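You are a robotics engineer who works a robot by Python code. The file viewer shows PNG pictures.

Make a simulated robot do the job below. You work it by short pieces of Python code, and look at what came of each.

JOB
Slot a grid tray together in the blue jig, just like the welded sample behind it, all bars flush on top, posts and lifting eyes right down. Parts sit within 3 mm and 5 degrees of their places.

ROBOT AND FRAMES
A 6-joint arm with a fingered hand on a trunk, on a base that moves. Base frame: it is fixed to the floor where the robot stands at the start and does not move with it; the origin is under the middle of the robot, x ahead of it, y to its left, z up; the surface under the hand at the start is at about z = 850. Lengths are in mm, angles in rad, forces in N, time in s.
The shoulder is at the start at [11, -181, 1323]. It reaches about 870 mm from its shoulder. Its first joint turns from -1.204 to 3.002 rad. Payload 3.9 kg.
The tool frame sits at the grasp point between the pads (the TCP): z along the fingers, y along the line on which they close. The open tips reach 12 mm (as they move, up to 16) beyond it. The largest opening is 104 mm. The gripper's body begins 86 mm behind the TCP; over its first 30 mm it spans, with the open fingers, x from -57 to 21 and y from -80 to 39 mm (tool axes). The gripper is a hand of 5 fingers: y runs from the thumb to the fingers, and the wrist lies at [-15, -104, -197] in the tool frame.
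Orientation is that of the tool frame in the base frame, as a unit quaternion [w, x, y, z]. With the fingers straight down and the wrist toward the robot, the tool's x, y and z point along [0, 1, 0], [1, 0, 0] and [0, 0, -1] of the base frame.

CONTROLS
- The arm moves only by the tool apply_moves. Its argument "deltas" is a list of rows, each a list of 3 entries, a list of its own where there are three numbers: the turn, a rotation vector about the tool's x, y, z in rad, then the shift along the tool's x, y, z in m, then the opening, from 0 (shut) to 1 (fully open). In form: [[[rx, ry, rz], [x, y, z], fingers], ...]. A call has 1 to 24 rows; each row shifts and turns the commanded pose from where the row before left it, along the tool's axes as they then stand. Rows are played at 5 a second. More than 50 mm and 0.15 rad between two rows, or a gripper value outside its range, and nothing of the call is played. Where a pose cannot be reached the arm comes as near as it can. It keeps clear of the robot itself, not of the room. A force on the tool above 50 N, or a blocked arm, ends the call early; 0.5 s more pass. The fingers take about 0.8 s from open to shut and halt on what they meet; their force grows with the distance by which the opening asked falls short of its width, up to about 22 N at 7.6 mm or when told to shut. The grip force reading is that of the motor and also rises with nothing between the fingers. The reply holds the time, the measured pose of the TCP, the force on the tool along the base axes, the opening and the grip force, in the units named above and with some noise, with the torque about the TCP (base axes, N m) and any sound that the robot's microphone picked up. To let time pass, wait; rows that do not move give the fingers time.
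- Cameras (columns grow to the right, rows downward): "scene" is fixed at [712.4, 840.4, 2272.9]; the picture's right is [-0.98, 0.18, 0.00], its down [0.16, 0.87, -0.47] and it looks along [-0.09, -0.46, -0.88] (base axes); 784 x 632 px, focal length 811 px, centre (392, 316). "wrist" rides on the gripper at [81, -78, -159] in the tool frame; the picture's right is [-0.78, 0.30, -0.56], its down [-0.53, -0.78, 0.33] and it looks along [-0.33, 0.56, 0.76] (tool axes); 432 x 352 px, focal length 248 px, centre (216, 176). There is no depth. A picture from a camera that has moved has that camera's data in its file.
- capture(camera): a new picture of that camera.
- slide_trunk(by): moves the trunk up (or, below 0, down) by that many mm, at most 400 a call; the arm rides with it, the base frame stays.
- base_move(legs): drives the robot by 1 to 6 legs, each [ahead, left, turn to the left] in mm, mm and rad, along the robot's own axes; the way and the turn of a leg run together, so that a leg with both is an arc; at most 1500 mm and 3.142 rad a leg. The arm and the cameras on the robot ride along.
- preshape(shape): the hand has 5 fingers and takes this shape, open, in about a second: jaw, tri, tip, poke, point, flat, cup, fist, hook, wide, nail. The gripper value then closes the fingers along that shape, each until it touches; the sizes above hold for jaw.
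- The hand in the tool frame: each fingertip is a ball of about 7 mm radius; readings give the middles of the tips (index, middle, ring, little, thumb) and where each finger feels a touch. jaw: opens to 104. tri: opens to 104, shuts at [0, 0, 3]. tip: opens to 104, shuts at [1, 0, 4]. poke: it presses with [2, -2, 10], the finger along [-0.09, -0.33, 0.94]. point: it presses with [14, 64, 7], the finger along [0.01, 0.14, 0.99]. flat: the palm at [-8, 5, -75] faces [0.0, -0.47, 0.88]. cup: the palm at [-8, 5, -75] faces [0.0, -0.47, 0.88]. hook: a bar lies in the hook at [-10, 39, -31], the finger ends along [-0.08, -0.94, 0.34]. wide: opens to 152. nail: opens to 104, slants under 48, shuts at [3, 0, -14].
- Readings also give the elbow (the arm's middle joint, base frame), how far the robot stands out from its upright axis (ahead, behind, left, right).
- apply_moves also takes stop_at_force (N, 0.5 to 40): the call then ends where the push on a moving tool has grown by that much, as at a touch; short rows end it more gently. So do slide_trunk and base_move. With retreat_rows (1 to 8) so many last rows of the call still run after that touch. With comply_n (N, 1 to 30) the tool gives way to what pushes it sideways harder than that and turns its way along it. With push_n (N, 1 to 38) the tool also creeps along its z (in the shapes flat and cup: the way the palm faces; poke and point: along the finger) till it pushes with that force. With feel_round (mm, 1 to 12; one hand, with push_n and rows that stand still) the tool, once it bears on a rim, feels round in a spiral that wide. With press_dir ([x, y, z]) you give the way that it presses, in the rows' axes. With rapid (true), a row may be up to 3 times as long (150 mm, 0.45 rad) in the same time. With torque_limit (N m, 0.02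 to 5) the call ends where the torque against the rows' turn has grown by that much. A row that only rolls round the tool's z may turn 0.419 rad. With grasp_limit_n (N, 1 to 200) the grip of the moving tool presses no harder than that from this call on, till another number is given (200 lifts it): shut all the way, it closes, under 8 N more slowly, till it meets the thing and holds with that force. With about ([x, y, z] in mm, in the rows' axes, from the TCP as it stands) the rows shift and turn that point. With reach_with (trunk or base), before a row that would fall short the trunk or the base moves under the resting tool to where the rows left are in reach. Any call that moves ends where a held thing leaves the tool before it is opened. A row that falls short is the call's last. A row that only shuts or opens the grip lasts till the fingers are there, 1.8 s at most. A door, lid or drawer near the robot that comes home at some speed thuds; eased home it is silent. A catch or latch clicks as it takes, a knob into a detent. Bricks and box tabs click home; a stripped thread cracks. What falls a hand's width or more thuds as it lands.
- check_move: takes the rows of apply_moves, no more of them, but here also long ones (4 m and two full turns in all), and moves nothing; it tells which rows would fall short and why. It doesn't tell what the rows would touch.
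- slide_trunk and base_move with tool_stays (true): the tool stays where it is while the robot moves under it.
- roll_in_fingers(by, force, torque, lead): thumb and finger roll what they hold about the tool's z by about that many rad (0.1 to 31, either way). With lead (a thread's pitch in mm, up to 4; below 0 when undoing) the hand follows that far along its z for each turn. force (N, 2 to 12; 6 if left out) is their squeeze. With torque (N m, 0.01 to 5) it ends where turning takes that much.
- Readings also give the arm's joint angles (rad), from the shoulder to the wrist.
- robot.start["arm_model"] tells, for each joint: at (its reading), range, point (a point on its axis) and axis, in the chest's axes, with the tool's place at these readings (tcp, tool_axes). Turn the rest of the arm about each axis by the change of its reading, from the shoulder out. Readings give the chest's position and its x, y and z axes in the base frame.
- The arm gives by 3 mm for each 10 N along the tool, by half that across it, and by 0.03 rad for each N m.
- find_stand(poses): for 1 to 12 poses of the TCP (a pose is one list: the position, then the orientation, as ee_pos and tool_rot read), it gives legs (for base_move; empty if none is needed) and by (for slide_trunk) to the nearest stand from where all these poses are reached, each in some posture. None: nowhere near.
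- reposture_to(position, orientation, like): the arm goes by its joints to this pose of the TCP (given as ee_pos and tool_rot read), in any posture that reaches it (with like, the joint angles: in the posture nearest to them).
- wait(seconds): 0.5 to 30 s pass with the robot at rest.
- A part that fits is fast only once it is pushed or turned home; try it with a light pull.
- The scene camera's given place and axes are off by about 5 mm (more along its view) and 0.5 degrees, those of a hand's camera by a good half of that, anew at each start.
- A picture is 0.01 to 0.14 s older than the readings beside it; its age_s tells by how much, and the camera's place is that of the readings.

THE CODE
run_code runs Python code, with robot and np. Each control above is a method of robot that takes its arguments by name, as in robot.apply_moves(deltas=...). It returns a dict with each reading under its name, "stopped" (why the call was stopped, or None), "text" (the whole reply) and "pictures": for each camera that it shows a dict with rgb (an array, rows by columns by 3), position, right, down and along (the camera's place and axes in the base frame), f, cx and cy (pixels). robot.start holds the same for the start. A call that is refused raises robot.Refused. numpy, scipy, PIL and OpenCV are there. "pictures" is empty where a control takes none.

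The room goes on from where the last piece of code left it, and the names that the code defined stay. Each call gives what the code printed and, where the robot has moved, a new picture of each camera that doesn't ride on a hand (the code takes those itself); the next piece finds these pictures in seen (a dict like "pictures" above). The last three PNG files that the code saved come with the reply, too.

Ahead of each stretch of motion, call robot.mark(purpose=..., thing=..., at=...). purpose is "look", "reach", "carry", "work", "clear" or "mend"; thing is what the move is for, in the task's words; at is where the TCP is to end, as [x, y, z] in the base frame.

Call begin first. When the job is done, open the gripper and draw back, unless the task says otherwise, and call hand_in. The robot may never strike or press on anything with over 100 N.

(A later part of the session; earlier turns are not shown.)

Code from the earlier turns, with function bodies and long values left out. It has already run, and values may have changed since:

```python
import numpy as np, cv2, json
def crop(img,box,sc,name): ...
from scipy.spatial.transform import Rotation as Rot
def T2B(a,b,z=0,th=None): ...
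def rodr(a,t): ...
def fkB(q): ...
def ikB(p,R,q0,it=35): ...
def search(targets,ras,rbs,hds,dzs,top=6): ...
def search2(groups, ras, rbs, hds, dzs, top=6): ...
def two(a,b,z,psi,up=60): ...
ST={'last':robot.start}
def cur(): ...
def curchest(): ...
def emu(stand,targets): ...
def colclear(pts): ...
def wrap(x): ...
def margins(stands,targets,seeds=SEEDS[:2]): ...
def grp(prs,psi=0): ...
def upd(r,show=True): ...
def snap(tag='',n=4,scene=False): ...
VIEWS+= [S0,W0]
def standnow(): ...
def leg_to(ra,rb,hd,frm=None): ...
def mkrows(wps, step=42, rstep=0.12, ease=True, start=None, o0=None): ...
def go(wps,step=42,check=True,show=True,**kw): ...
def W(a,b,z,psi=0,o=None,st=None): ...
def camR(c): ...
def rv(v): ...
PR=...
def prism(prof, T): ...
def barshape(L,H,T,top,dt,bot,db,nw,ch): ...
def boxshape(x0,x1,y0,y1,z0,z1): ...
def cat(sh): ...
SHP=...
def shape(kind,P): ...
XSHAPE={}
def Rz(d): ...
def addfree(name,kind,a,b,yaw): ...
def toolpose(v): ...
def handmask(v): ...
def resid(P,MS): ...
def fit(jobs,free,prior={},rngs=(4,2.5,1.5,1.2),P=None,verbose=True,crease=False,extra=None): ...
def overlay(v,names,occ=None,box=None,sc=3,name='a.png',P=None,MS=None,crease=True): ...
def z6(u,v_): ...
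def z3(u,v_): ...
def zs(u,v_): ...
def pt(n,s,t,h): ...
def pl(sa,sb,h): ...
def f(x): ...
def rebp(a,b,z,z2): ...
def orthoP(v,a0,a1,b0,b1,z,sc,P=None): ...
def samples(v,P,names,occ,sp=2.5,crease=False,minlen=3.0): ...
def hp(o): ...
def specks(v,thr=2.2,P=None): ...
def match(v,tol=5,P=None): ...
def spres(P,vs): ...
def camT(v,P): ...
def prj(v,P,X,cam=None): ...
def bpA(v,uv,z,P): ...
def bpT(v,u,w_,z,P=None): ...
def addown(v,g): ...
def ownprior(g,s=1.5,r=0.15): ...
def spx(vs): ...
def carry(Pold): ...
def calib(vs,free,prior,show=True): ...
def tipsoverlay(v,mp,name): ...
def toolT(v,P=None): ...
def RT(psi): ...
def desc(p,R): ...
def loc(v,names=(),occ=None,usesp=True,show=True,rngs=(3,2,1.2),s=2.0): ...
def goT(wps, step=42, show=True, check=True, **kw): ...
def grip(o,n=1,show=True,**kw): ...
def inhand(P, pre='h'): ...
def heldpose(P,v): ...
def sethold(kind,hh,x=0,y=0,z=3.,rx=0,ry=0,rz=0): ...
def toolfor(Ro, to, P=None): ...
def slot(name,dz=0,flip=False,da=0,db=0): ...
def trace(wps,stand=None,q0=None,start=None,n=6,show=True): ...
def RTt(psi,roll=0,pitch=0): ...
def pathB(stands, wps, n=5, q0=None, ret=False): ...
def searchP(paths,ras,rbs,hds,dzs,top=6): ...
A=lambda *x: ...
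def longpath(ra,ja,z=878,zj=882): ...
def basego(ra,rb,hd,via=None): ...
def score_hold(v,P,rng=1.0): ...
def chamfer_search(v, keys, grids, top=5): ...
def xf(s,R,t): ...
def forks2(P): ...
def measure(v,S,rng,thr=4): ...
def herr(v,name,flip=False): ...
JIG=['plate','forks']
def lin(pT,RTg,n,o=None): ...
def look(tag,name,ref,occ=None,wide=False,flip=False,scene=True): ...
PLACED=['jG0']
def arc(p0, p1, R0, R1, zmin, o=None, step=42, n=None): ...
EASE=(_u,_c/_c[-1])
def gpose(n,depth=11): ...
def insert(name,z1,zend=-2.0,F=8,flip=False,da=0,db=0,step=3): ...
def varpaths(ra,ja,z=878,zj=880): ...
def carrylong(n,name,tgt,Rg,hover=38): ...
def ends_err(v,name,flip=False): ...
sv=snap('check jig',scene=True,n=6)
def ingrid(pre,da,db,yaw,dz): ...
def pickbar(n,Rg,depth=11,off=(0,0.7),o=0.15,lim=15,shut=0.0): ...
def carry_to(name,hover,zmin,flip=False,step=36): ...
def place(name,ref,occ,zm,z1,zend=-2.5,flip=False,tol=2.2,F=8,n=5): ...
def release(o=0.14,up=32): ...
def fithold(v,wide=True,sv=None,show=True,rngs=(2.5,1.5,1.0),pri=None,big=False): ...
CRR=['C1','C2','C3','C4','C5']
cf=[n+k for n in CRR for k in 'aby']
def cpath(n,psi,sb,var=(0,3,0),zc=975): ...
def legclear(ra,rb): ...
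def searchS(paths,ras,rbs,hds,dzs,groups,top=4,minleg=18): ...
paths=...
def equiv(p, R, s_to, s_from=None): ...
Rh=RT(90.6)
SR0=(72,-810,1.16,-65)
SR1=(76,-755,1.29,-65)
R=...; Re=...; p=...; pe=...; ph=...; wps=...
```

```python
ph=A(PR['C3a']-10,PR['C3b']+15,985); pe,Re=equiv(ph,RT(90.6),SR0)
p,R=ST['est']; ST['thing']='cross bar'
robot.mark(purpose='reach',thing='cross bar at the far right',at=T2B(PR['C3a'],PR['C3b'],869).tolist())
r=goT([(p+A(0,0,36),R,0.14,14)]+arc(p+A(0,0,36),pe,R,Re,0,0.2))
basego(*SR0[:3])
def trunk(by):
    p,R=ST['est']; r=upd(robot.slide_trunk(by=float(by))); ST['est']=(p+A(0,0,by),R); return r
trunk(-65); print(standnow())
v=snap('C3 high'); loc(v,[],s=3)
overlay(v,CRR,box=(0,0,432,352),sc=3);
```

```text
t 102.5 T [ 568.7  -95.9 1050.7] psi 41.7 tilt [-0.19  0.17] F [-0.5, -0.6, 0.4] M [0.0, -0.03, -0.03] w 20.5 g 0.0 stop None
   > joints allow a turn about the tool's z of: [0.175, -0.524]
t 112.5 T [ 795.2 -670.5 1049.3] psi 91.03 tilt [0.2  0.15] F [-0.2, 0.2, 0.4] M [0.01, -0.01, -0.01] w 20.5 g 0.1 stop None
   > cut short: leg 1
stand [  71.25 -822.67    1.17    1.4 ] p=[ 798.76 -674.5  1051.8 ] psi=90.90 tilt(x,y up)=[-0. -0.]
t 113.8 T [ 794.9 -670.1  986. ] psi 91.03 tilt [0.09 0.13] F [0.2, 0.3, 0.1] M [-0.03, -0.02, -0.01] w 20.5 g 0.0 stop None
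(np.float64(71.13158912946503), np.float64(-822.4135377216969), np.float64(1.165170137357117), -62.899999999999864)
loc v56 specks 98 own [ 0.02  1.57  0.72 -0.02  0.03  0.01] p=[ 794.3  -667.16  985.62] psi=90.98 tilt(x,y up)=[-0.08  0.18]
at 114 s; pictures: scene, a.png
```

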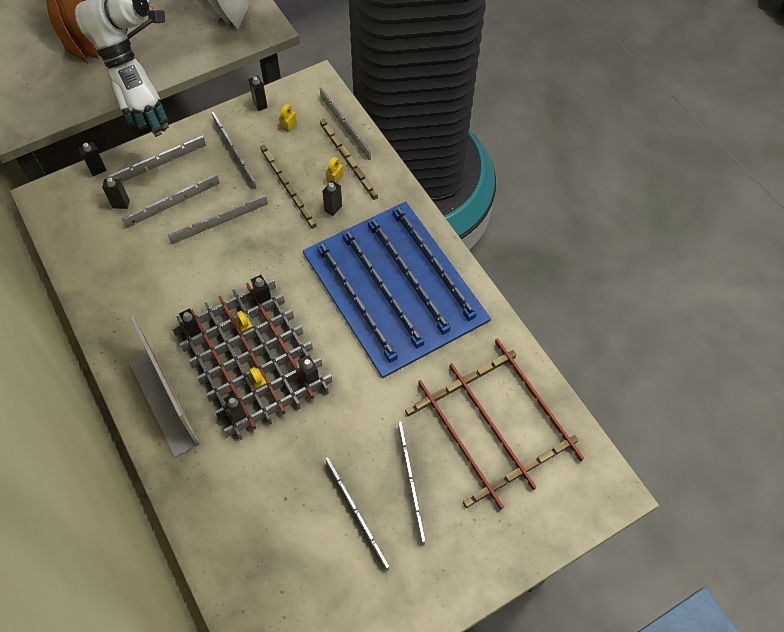

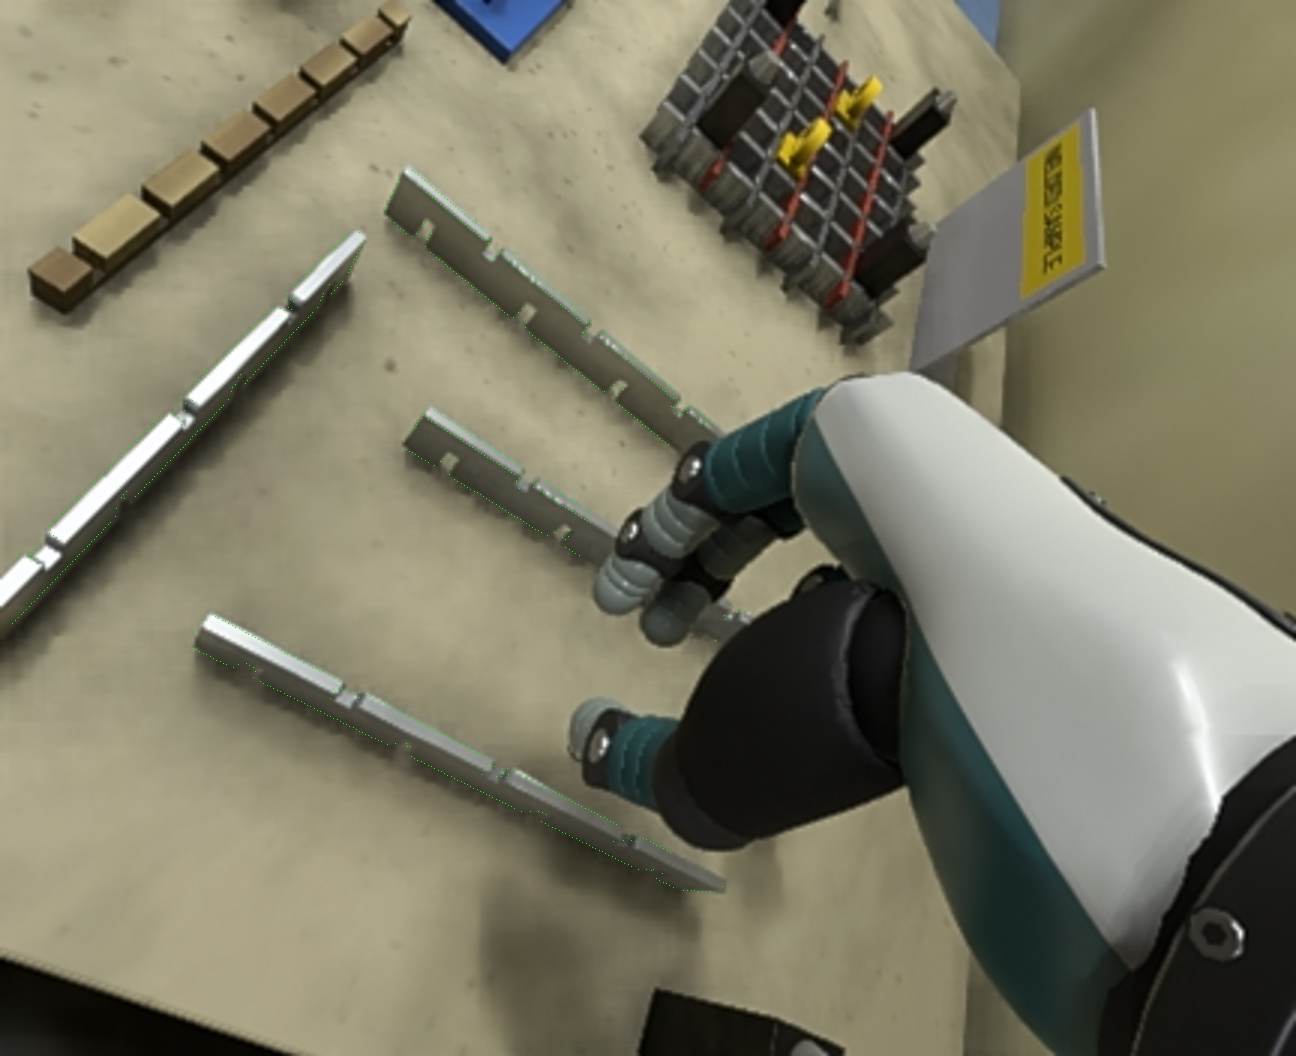

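```python
fit([(v,CRR[:4],CRR)],cf[:12],{k:2 for k in cf},rngs=(2,1.5,1),crease=True)
tgt,y=gpose('C3',14); Rg=RT(y+90)
r=goT(lin(tgt+A(0,0,32),Rg,4,0.17))
v=snap('C3 hover'); loc(v,['C1','C2','C4'],CRR); fit([(v,['C3'],CRR)],['C3a','C3b','C3y'],rngs=(2,1.5,1),crease=True)
Rg=RT(PR['C3y']+90)
tgt=pickbar('C3',Rg,depth=14,off=(0,1.5),o=0.17)
robot.mark(purpose='carry',thing='cross bar',at=T2B(520,-274,882).tolist())
r=goT([(tgt+A(0,0,10),Rg,0,5),(tgt+A(0,0,50),Rg,0,20)]); print(r['fingertips'])
v=snap('C3 lifted'); loc(v,['C1','C2','C4'],['C1','C2','C4','h']); fithold(v)
overlay(v,['h'],box=(0,0,330,352),sc=4);
```

```text
n 468 mad 0.085 C1a=762.51±0.35 C1b=-471.25±0.20 C1y=-1.81±0.18 C2a=829.61±0.33 C2b=-564.96±0.55 C2y=2.32±0.39 C3a=811.70±0.36 C3b=-680.20±0.17 C3y=0.69±0.13 C4a=656.69±0.09 C4b=-625.07±0.30 C4y=89.16±0.10
t 115.2 T [ 812.5 -682.8  900.5] psi 91.03 tilt [0.2  0.15] F [0.4, 1.1, 0.7] M [-0.03, -0.02, 0.01] w 16.1 g 0.0 stop None
   > joints allow a turn about the tool's z of: [2.967, -0.349]
loc v57 specks 34 own [ 0.48  1.55 -0.78  0.11 -0.03 -0.01] p=[ 811.47 -680.51  899.04] psi=90.97 tilt(x,y up)=[0.05 0.26]
n 179 mad 0.142 C3a=811.67±0.20 C3b=-680.16±0.12 C3y=0.65±0.09
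t 116.9 T [ 812.7 -681.2  872.8] psi 90.47 tilt [-0.01 -0.58] F [0.6, 0.1, -0.7] M [0.0, 0.02, 0.02] w 16.3 g 0.1 stop None
   > joints allow a turn about the tool's z of: [2.967, -0.175]
t 118.0 T [ 812.7 -681.   870.2] psi 90.47 tilt [-0.01 -0.58] F [-0.7, 0.5, -0.3] M [0.03, 0.03, -0.04] w 0.8 g 14.8 stop None
   > mean force: [-0.14, 0.32, 0.45]
   > touch: [[9.5, 3.6, 3.6], [-9.0, 3.8, 2.7], -, -, [0.2, -1.8, 2.5]]
   > joints allow a turn about the tool's z of: [2.967, -0.175]
[[8.7, 6.3, 4.7], [-9.0, 8.2, 3.3], [-24.9, -6.7, -57.3], [-36.2, -8.4, -63.9], [0.1, -6.8, 3.4]]
t 119.3 T [ 813.4 -683.5  921.2] psi 90.47 tilt [-0.13 -0.6 ] F [-0.1, -0.2, -3.1] M [-0.01, 0.05, 0.03] w 1.5 g 14.6 stop None
   > touch: [[7.8, 2.3, 4.3], [-9.9, 2.6, 2.9], -, -, [0.4, -2.5, 3.1]]
   > joints allow a turn about the tool's z of: [0.524, -0.349]
[[8.2, 6.5, 3.8], [-9.9, 7.7, 2.3], [-25.6, -5.1, -64.9], [-36.7, -6.2, -70.5], [0.1, -6.8, 3.4]]
loc v58 specks 48 own [ 1.13  1.47 -0.96  0.12 -0.02 -0.08] p=[ 812.11 -679.67  920.81] psi=90.49 tilt(x,y up)=[-0.01 -0.43]
held 136.4 {'hx': -0.65, 'hy': -1.51, 'hz': 3.14, 'hrx': 2.29, 'hry': 0.15, 'hrz': 0.07}
at 119 s; pictures: scene, a.png
```

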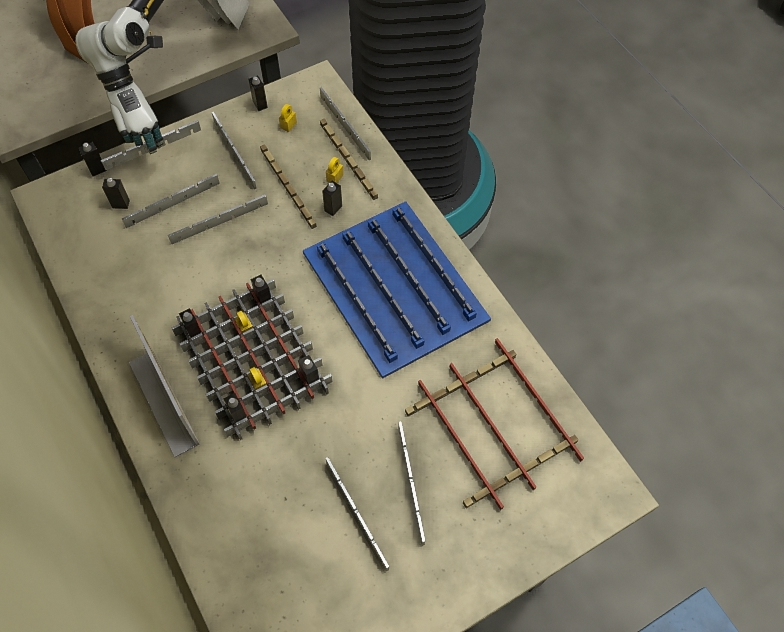

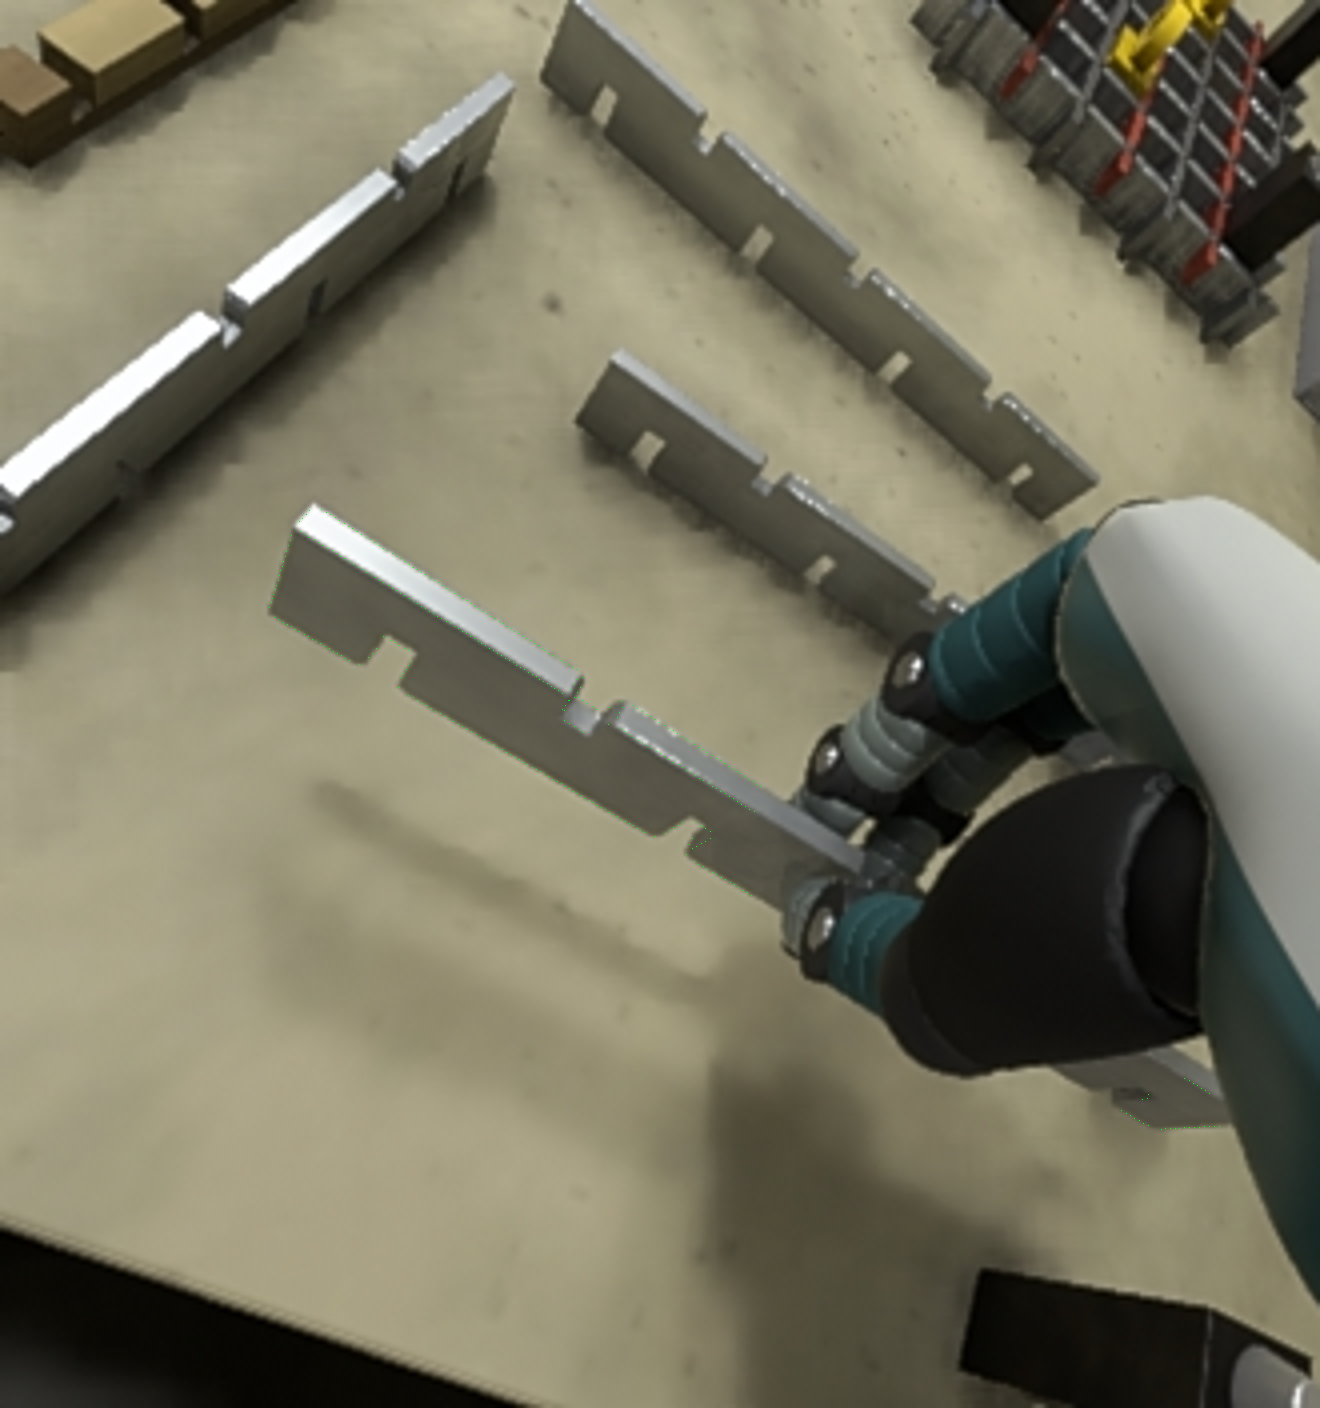

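```python
PR.update(pl=33.,pw=23.,ph=80.,el=33.,ew=23.,eh=30.,er=15.,et=10.,ec=45.)
SHP['post']=('pl','pw','ph'); XSHAPE['post']=lambda P: boxshape(-P['pl']/2,P['pl']/2,-P['pw']/2,P['pw']/2,0,P['ph'])
SHP['eye']=('el','ew','eh'); XSHAPE['eye']=lambda P: boxshape(-P['el']/2,P['el']/2,-P['ew']/2,P['ew']/2,0,P['eh'])
crop(sv['rgb'],(240,65,355,225),9,'a.png'); crop(sv['rgb'],(70,130,140,220),12,'b.png')
crop(VIEWS[43]['rgb'],(110,0,320,140),7,'c.png')
```

```text
at 119 s; pictures: a.png, b.png, c.png
```

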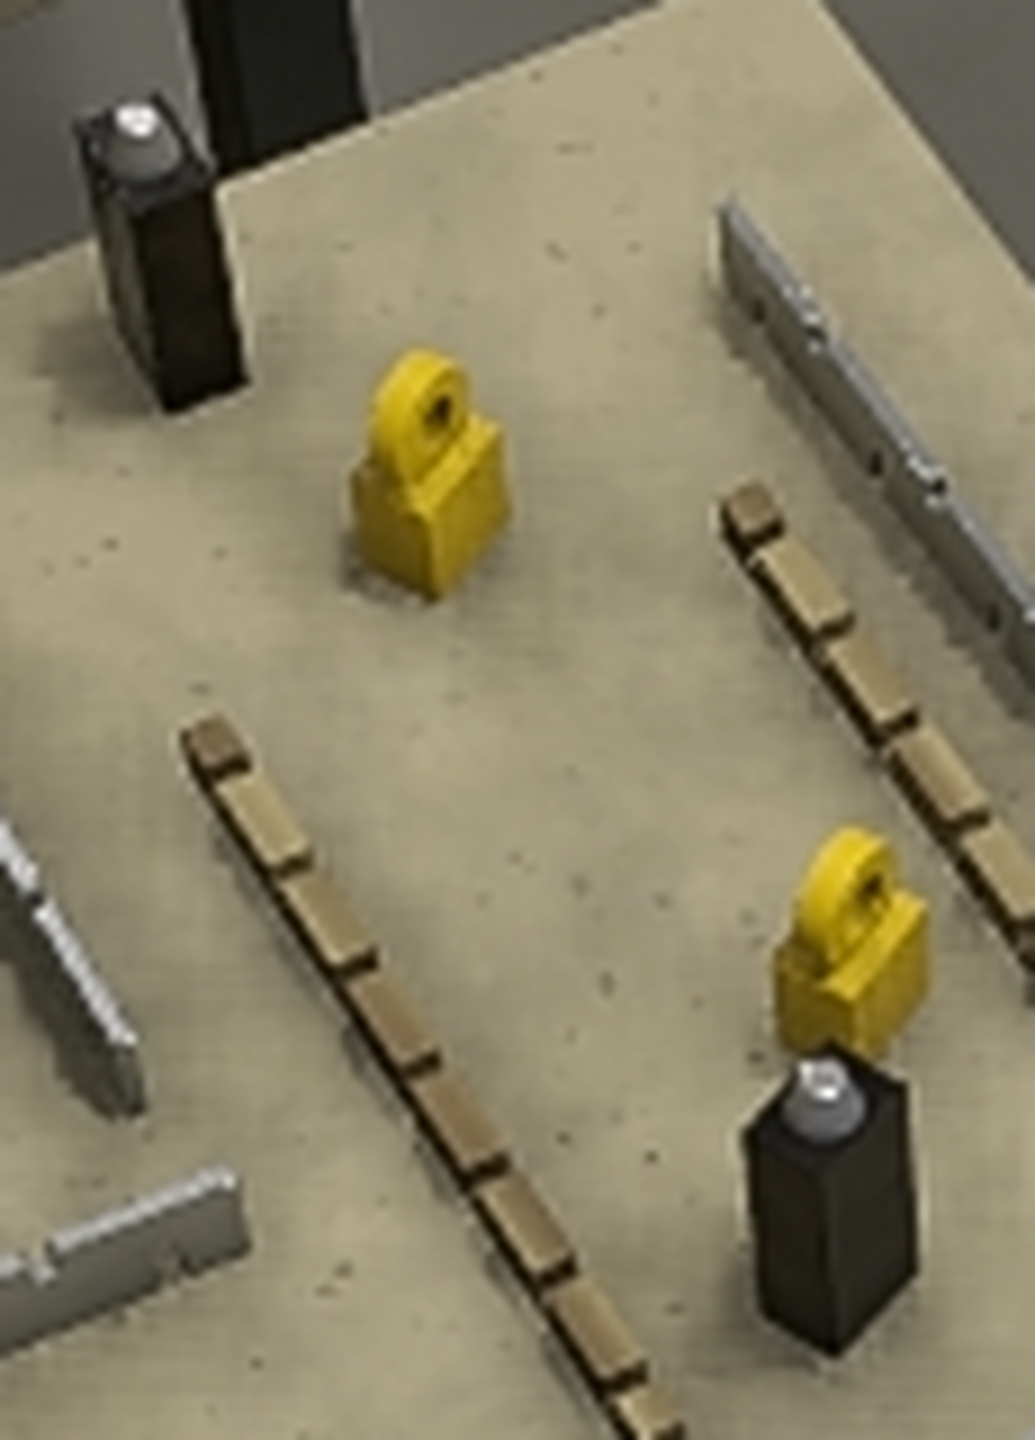

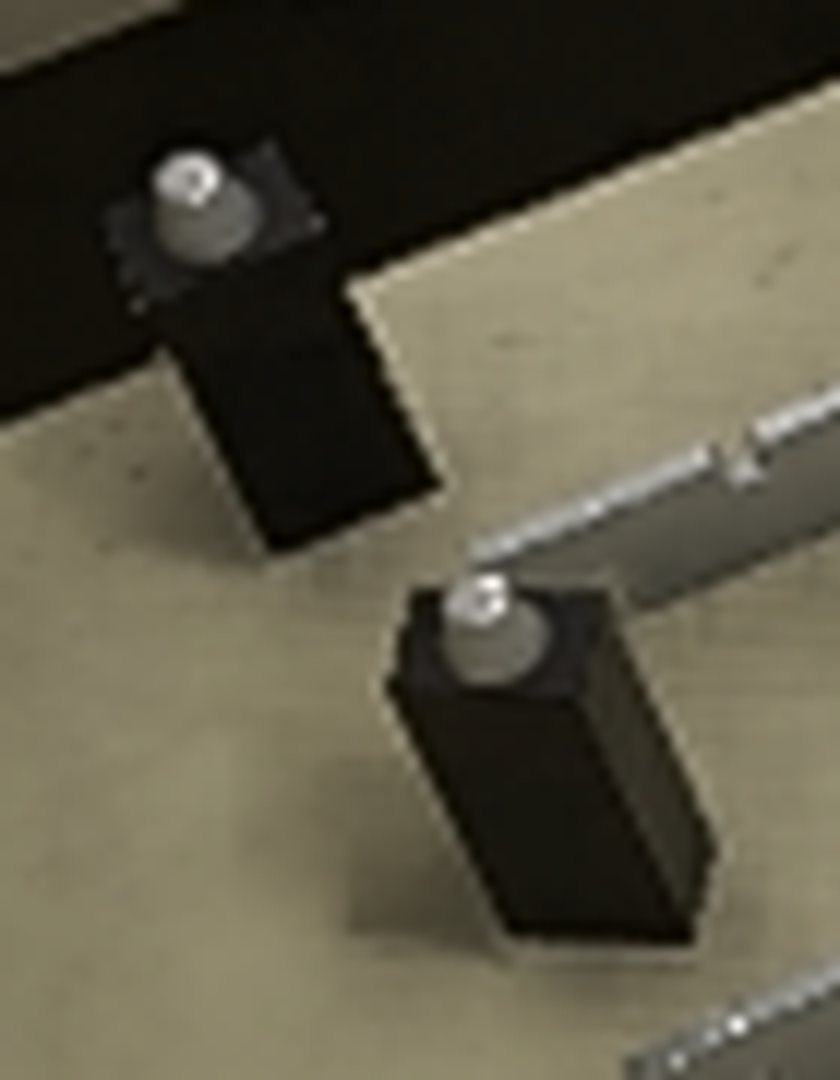

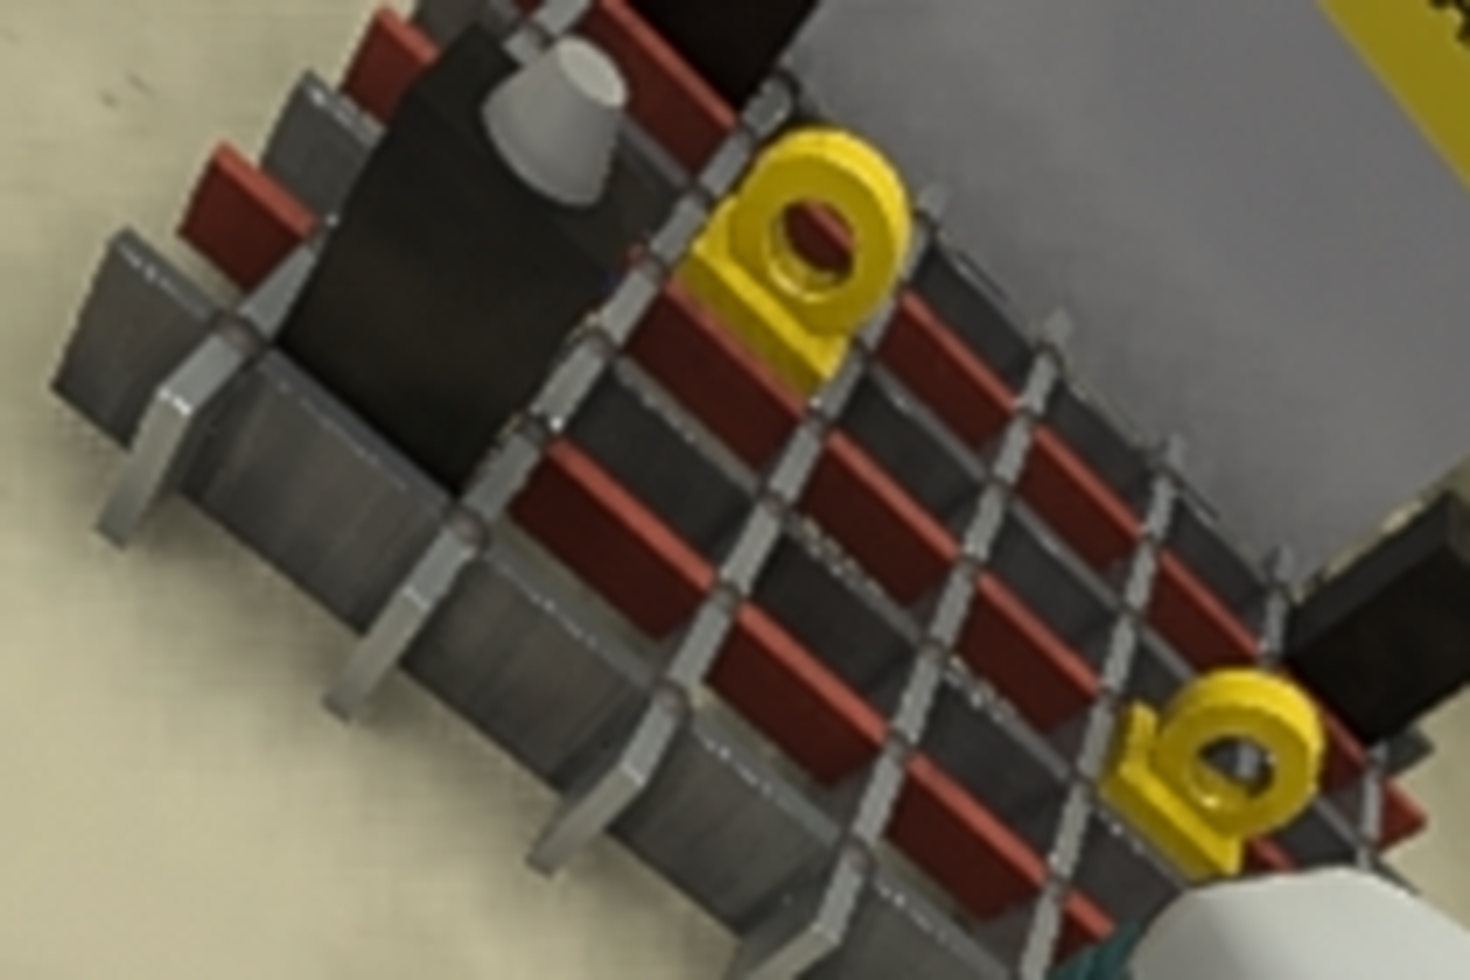

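```python
za=lambda u,w_,h=0: bpT(sv,240+u/9,65+w_/9,PR['zt']+h); zb=lambda u,w_,h=0: bpT(sv,70+u/12,130+w_/12,PR['zt']+h)
def fromedge(p,q,L,Wd,long=True):
    d=(q-p)[:2]; n_=A(-d[1],d[0])/np.linalg.norm(d); c=(p+q)[:2]/2; cam=camT(sv,PR)[0][:2]
    if n_@(cam-c)>0: n_=-n_
    print(round(np.linalg.norm(d),1)); y=np.degrees(np.arctan2(d[1],d[0]))
    return (*(c+n_*(Wd if long else L)/2),y if long else y+90)
for n,k,e in [('P1','post',fromedge(za(833,1357),za(920,1270),33,23)),('P4','post',fromedge(za(168,412),za(247,385),33,23,False)),('P3','post',fromedge(zb(272,555),zb(443,487),33,23)),('P2','post',fromedge(zb(508,938),zb(697,945),33,23)),('E2','eye',fromedge(za(437,600),za(515,520),33,23)),('E1','eye',fromedge(za(850,995,33),za(928,900,33),33,23))]:
    addfree(n,k,e[0],e[1],(e[2]+90)%180-90); print(n,np.round(e,1))
POSTS=['P1','P2','P3','P4']; EYES=['E1','E2']; pf=[n+k for n in POSTS+EYES for k in 'aby']
PR['ph']=78; PR['eh']=33
fit([(sv,POSTS+EYES),(VIEWS[1],['P1'])],pf+['pl','pw','ph','el','ew','eh'],{k:5 for k in pf}|{k:3 for k in('pl','pw','el','ew','eh')},rngs=(3,2,1.2),crease=False)
overlay(sv,POSTS+EYES,box=(70,65,355,225),sc=5);
```

```text
32.2
21.6
32.5
33.8
32.0
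33.7
P1 [ 536.3 -386.8 -158.3]
P4 [ 543.3 -728.8  265.1]
P3 [ 935.5 -734.7  178.7]
P2 [ 925.3 -622.4  147.6]
E2 [ 514.3 -640.9 -154.8]
E1 [ 493.9 -457.1 -152. ]
n 168 mad 0.101 P1a=537.08±0.38 P1b=-384.93±0.57 P1y=22.40±2.38 P2a=925.69±0.37 P2b=-621.84±0.89 P2y=-32.37±3.38 P3a=935.89±0.69 P3b=-734.00±0.96 P3y=-0.50±3.22 P4a=544.27±0.54 P4b=-727.73±1.25 P4y=87.33±2.25 E1a=494.75±0.97 E1b=-455.92±1.25 E1y=28.57±3.76 E2a=515.30±0.81 E2b=-640.01±1.36 E2y=26.16±3.96 pl=32.49±0.50 pw=22.96±0.71 ph=72.69±1.15 el=33.39±1.43 ew=22.75±1.31 eh=33.76±1.86
at 119 s; pictures: a.png
```

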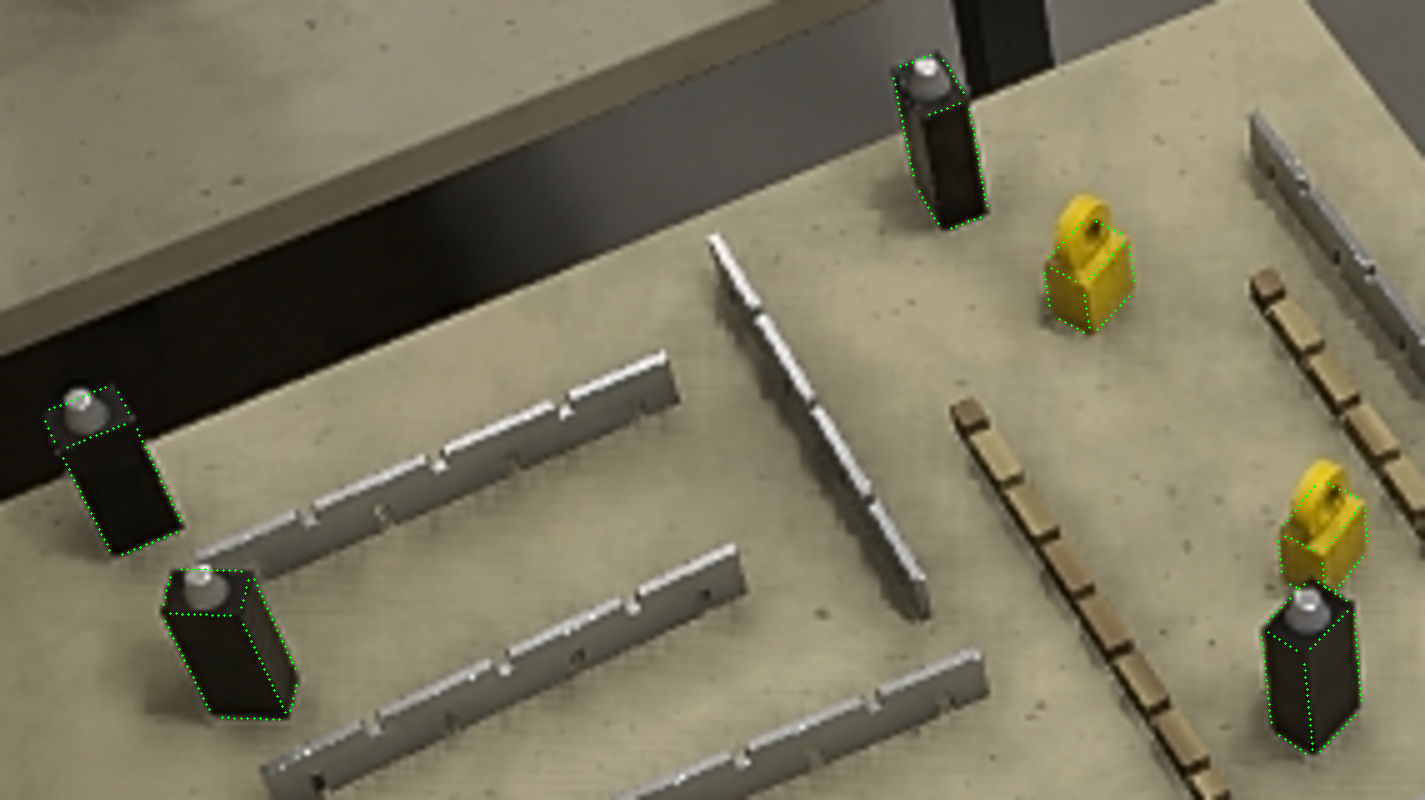

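```python
def smoothpath(pts,R0,R1,o=None,step=38,rfrac=(0.15,0.9),round_=30,minrows=3):
    # polyline with rounded corners, eased speed; turn spread over rfrac of the way
    pts=[np.asarray(p,float) for p in pts]; seg=[]
    dense=[pts[0]]
    for i in range(1,len(pts)-1):
        a_,b_,c_=pts[i-1],pts[i],pts[i+1]; r1=min(round_,np.linalg.norm(b_-a_)/2); r2=min(round_,np.linalg.norm(c_-b_)/2)
        u=b_+(a_-b_)/np.linalg.norm(a_-b_)*r1; w_=b_+(c_-b_)/np.linalg.norm(c_-b_)*r2
        dense+=[(1-t)**2*u+2*t*(1-t)*b_+t*t*w_ for t in np.linspace(0,1,9)]
    dense=np.array(dense+[pts[-1]]); s=np.r_[0,np.cumsum(np.linalg.norm(np.diff(dense,axis=0),axis=1))]; L=s[-1]
    d=Rot.from_matrix(R0.T@R1).as_rotvec()
    n=max(minrows,int(np.ceil(max(L/step,np.linalg.norm(d)/0.115/(rfrac[1]-rfrac[0]))*1.33))); out=[]
    for i in range(1,n+1):
        f_=np.interp(i/n,*EASE); p=np.array([np.interp(f_*L,s,dense[:,k]) for k in range(3)])
        out.append((p,R0@rv(d*np.clip((f_-rfrac[0])/(rfrac[1]-rfrac[0]),0,1)),o,49))
    return out
GRID=lambda: JIG+PLACED
p,R=ST['est']; pT,RTg=toolfor(*slot('jC6',36,flip=True)); print(desc(pT,RTg))
wps=smoothpath([p,A(p[0]-12,p[1],976),A(pT[0],pT[1]-20,972),pT],R,RTg)
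print(trace(wps,n=1,show=False))
r=goT(wps)
v=look('C3 over jig','jC6',GRID(),wide=True,flip=True)
overlay(v,['h']+GRID(),box=(0,0,330,352),sc=4);
```

```text
p=[ 519.69 -272.56  918.18] psi=90.32 tilt(x,y up)=[-0.15  2.29]
(np.float64(0.41984445148448774), array([ 0.86693969,  0.01841445,  0.        ,  1.0463782 ,  0.28295368,
       -1.25914999, -0.42205378]))
t 124.1 T [ 520.6 -274.1  917.9] psi 90.48 tilt [-0.4   2.26] F [-0.2, -0.7, -1.8] M [0.0, -0.03, -0.03] w 0.0 g 15.1 stop None
   > touch: [[7.4, 2.3, 3.8], [-8.8, 2.8, 3.2], -, -, [-0.5, -2.4, 2.7]]
   > joints allow a turn about the tool's z of: [1.745, -0.524]
loc v59 specks 21 own [ 2.01  1.97 -0.12  0.11 -0.06 -0.01] p=[ 520.1  -270.68  918.52] psi=90.40 tilt(x,y up)=[-0.31  2.41]
held 137.9 {'hx': -0.28, 'hy': -1.8, 'hz': 4.05, 'hrx': 3.85, 'hry': 1.98, 'hrz': -5.48}
  with scene {'hx': -0.12, 'hy': -1.56, 'hz': 4.71, 'hrx': 4.03, 'hry': 1.77, 'hrz': -5.36}
bottom centre off [-0.34  1.23 35.43] rot(a,b,z) deg [-1.46  1.55  5.65] ends [array([ 0.28, -9.52, 38.54]), array([-0.96, 11.98, 32.32])]
at 124 s; pictures: scene, a.png
```

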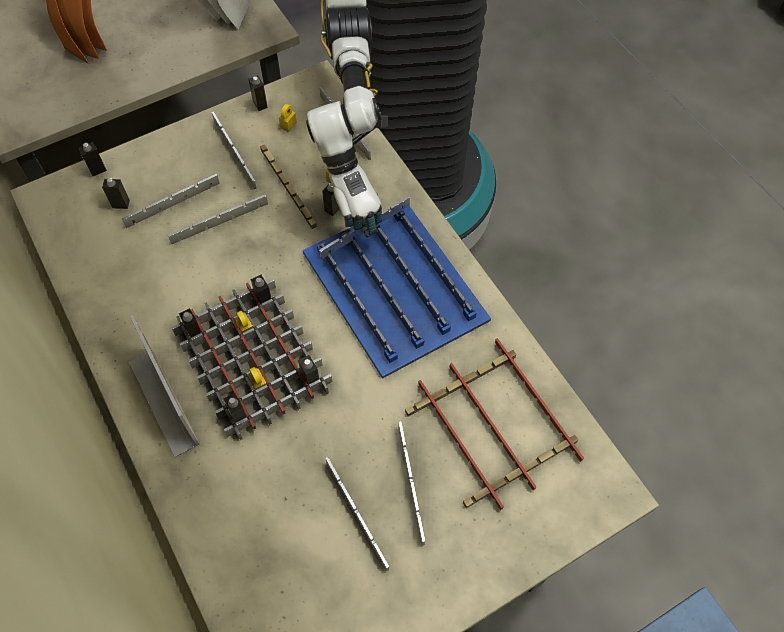

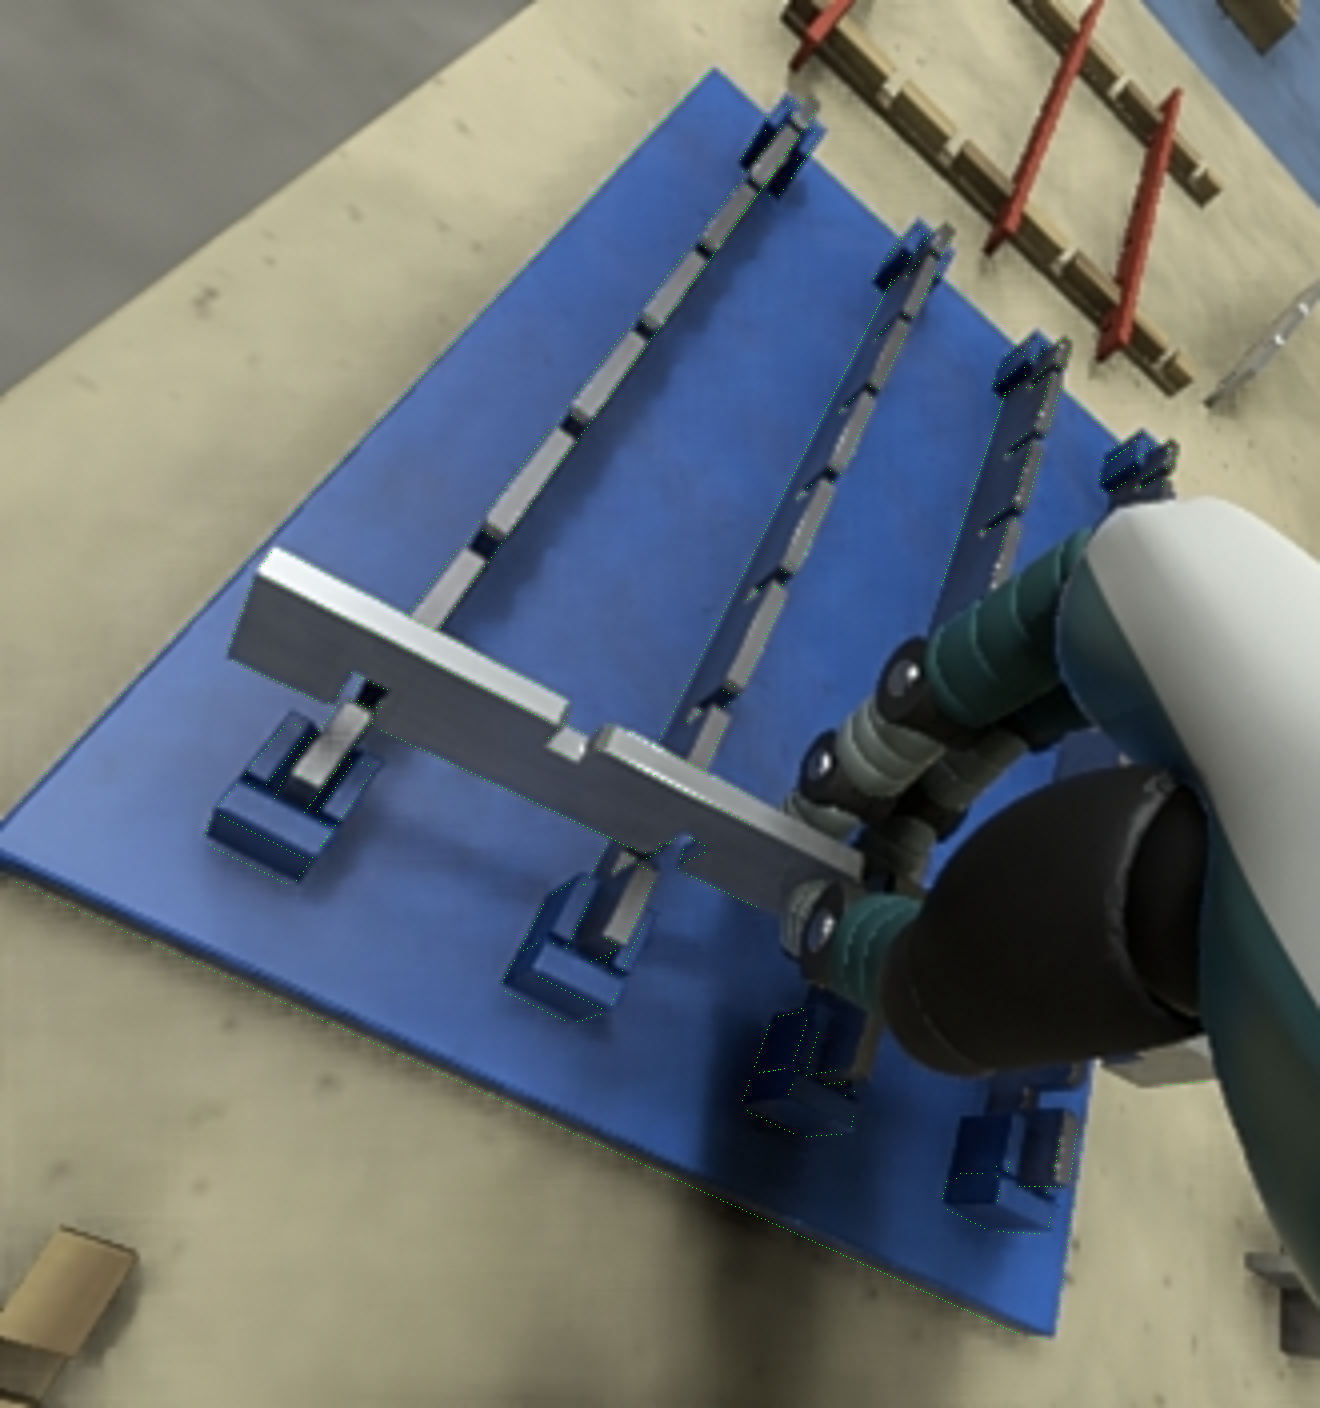

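```python
_hm=handmask
def handmask(v):
    if v['cam']!='wrist' or v['r']['gripper_width']>9 or v['r']['shape']!='tri': return _hm(v)
    m=np.zeros(v['rgb'].shape[:2],np.uint8)
    poly=np.array([(575,640),(572,600),(597,560),(655,490),(690,460),(790,400),(830,368),(920,365),(1296,615),(1296,1056),(1020,1056),(938,925),(900,790),(825,800),(722,816),(665,797),(650,760),(595,740),(575,700)])/3
    cv2.fillPoly(m,[poly.astype(np.int32)],1); return m
v['mask']=handmask(v); fithold(v,wide=False); herr(v,'jC6',True)
def tomouth(name,z_a,z_b,flip,n=6):
    p1,R1=toolfor(*slot(name,z_a,flip)); p2,R2=toolfor(*slot(name,z_b,flip))
    return goT(lin(p1,R1,n)+[(p2,R2,None,4)],stop_at_force=6)
r=tomouth('jC6',31,18.5,True)
v=look('C3 mouth','jC6',GRID(),wide=True,flip=True)
overlay(v,['h']+GRID(),box=(0,90,330,352),sc=5);
```

```text
held 144.4 {'hx': -0.26, 'hy': -1.78, 'hz': 4.07, 'hrx': 3.87, 'hry': 1.92, 'hrz': -5.45}
bottom centre off [-0.35  1.24 35.41] rot(a,b,z) deg [-1.48  1.48  5.62] ends [array([ 0.26, -9.46, 38.39]), array([-0.96, 11.95, 32.42])]
t 127.0 T [ 520.7 -273.8  902.8] psi 84.73 tilt [-1.41  3.86] F [0.2, 0.2, -2.7] M [-0.01, 0.01, -0.01] w 0.0 g 15.2 stop None
   > touch: [[9.4, 1.5, 4.1], [-9.6, 3.2, 4.3], -, -, [1.3, -3.0, 3.6]]
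   > joints allow a turn about the tool's z of: [1.571, -0.698]
loc v61 specks 20 own [ 0.82  1.22 -0.61  0.05 -0.13  0.01] p=[ 520.31 -271.8   902.86] psi=84.76 tilt(x,y up)=[-1.39  4.08]
held 151.1 {'hx': 0.0, 'hy': -2.04, 'hz': 3.96, 'hrx': 3.86, 'hry': 2.16, 'hrz': -3.95}
  with scene {'hx': 0.16, 'hy': -1.77, 'hz': 4.66, 'hrx': 4.05, 'hry': 1.98, 'hrz': -3.84}
bottom centre off [-0.28  0.44 19.79] rot(a,b,z) deg [ 0.2   0.62 -1.57] ends [array([-0.25,  3.44, 20.98]), array([-0.32, -2.56, 18.6 ])]
at 127 s; pictures: scene, a.png
```

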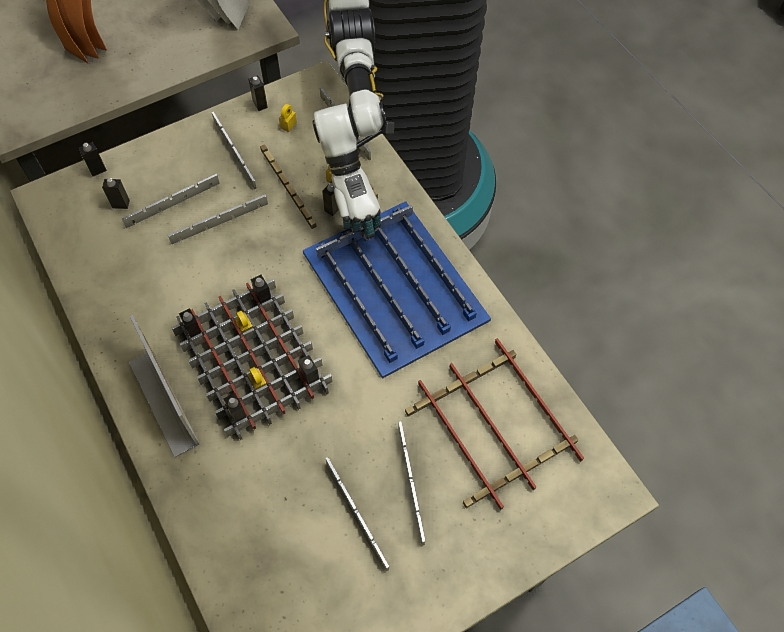

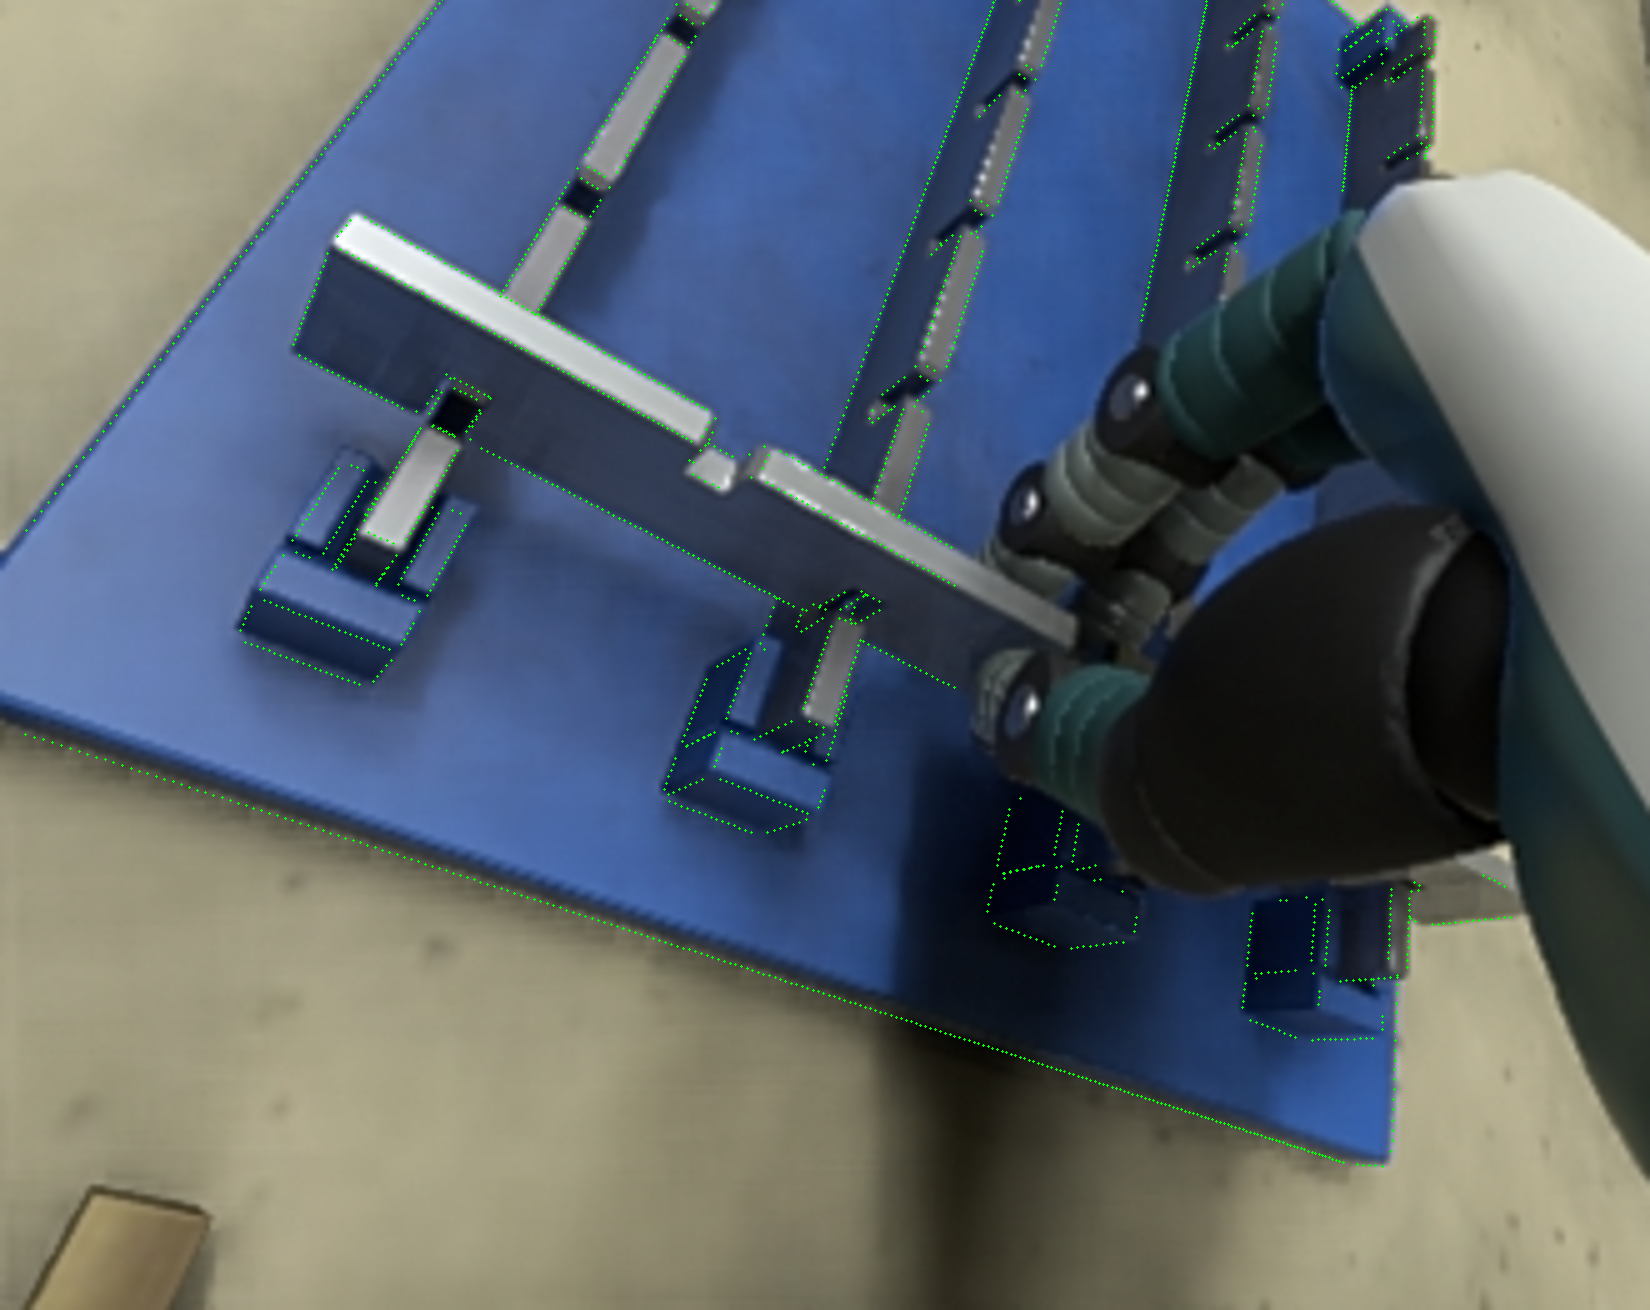

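```python
r,v=place('jC6',GRID(),None,16.5,15.3,zend=-2.5,flip=True,tol=1.6,n=4)
overlay(v,['h']+GRID(),box=(0,90,330,352),sc=5);
```

```text
t 128.1 T [ 520.9 -276.5  898.1] psi 86.24 tilt [-2.14  3.75] F [-0.8, -1.0, -2.4] M [-0.01, 0.01, 0.02] w 0.0 g 15.1 stop None
   > touch: [[8.9, 1.6, 4.0], [-8.5, 3.0, 3.8], -, -, [1.0, -2.5, 3.3]]
   > joints allow a turn about the tool's z of: [1.571, -0.698]
loc v63 specks 19 own [-0.2   2.63  0.21  0.   -0.03 -0.13] p=[ 520.6  -272.61  899.01] psi=86.24 tilt(x,y up)=[-2.08  3.88]
held 151.6 {'hx': 0.09, 'hy': -2.18, 'hz': 3.88, 'hrx': 3.61, 'hry': 1.58, 'hrz': -3.42}
  with scene {'hx': 0.36, 'hy': -1.83, 'hz': 4.8, 'hrx': 3.92, 'hry': 1.21, 'hrz': -3.21}
bottom centre off [ 0.33 -0.54 16.02] rot(a,b,z) deg [ 0.19 -0.62 -0.68] ends [array([ 0.34,  0.76, 14.82]), array([ 0.33, -1.84, 17.21])]
not inserted
at 128 s; pictures: scene, a.png
```

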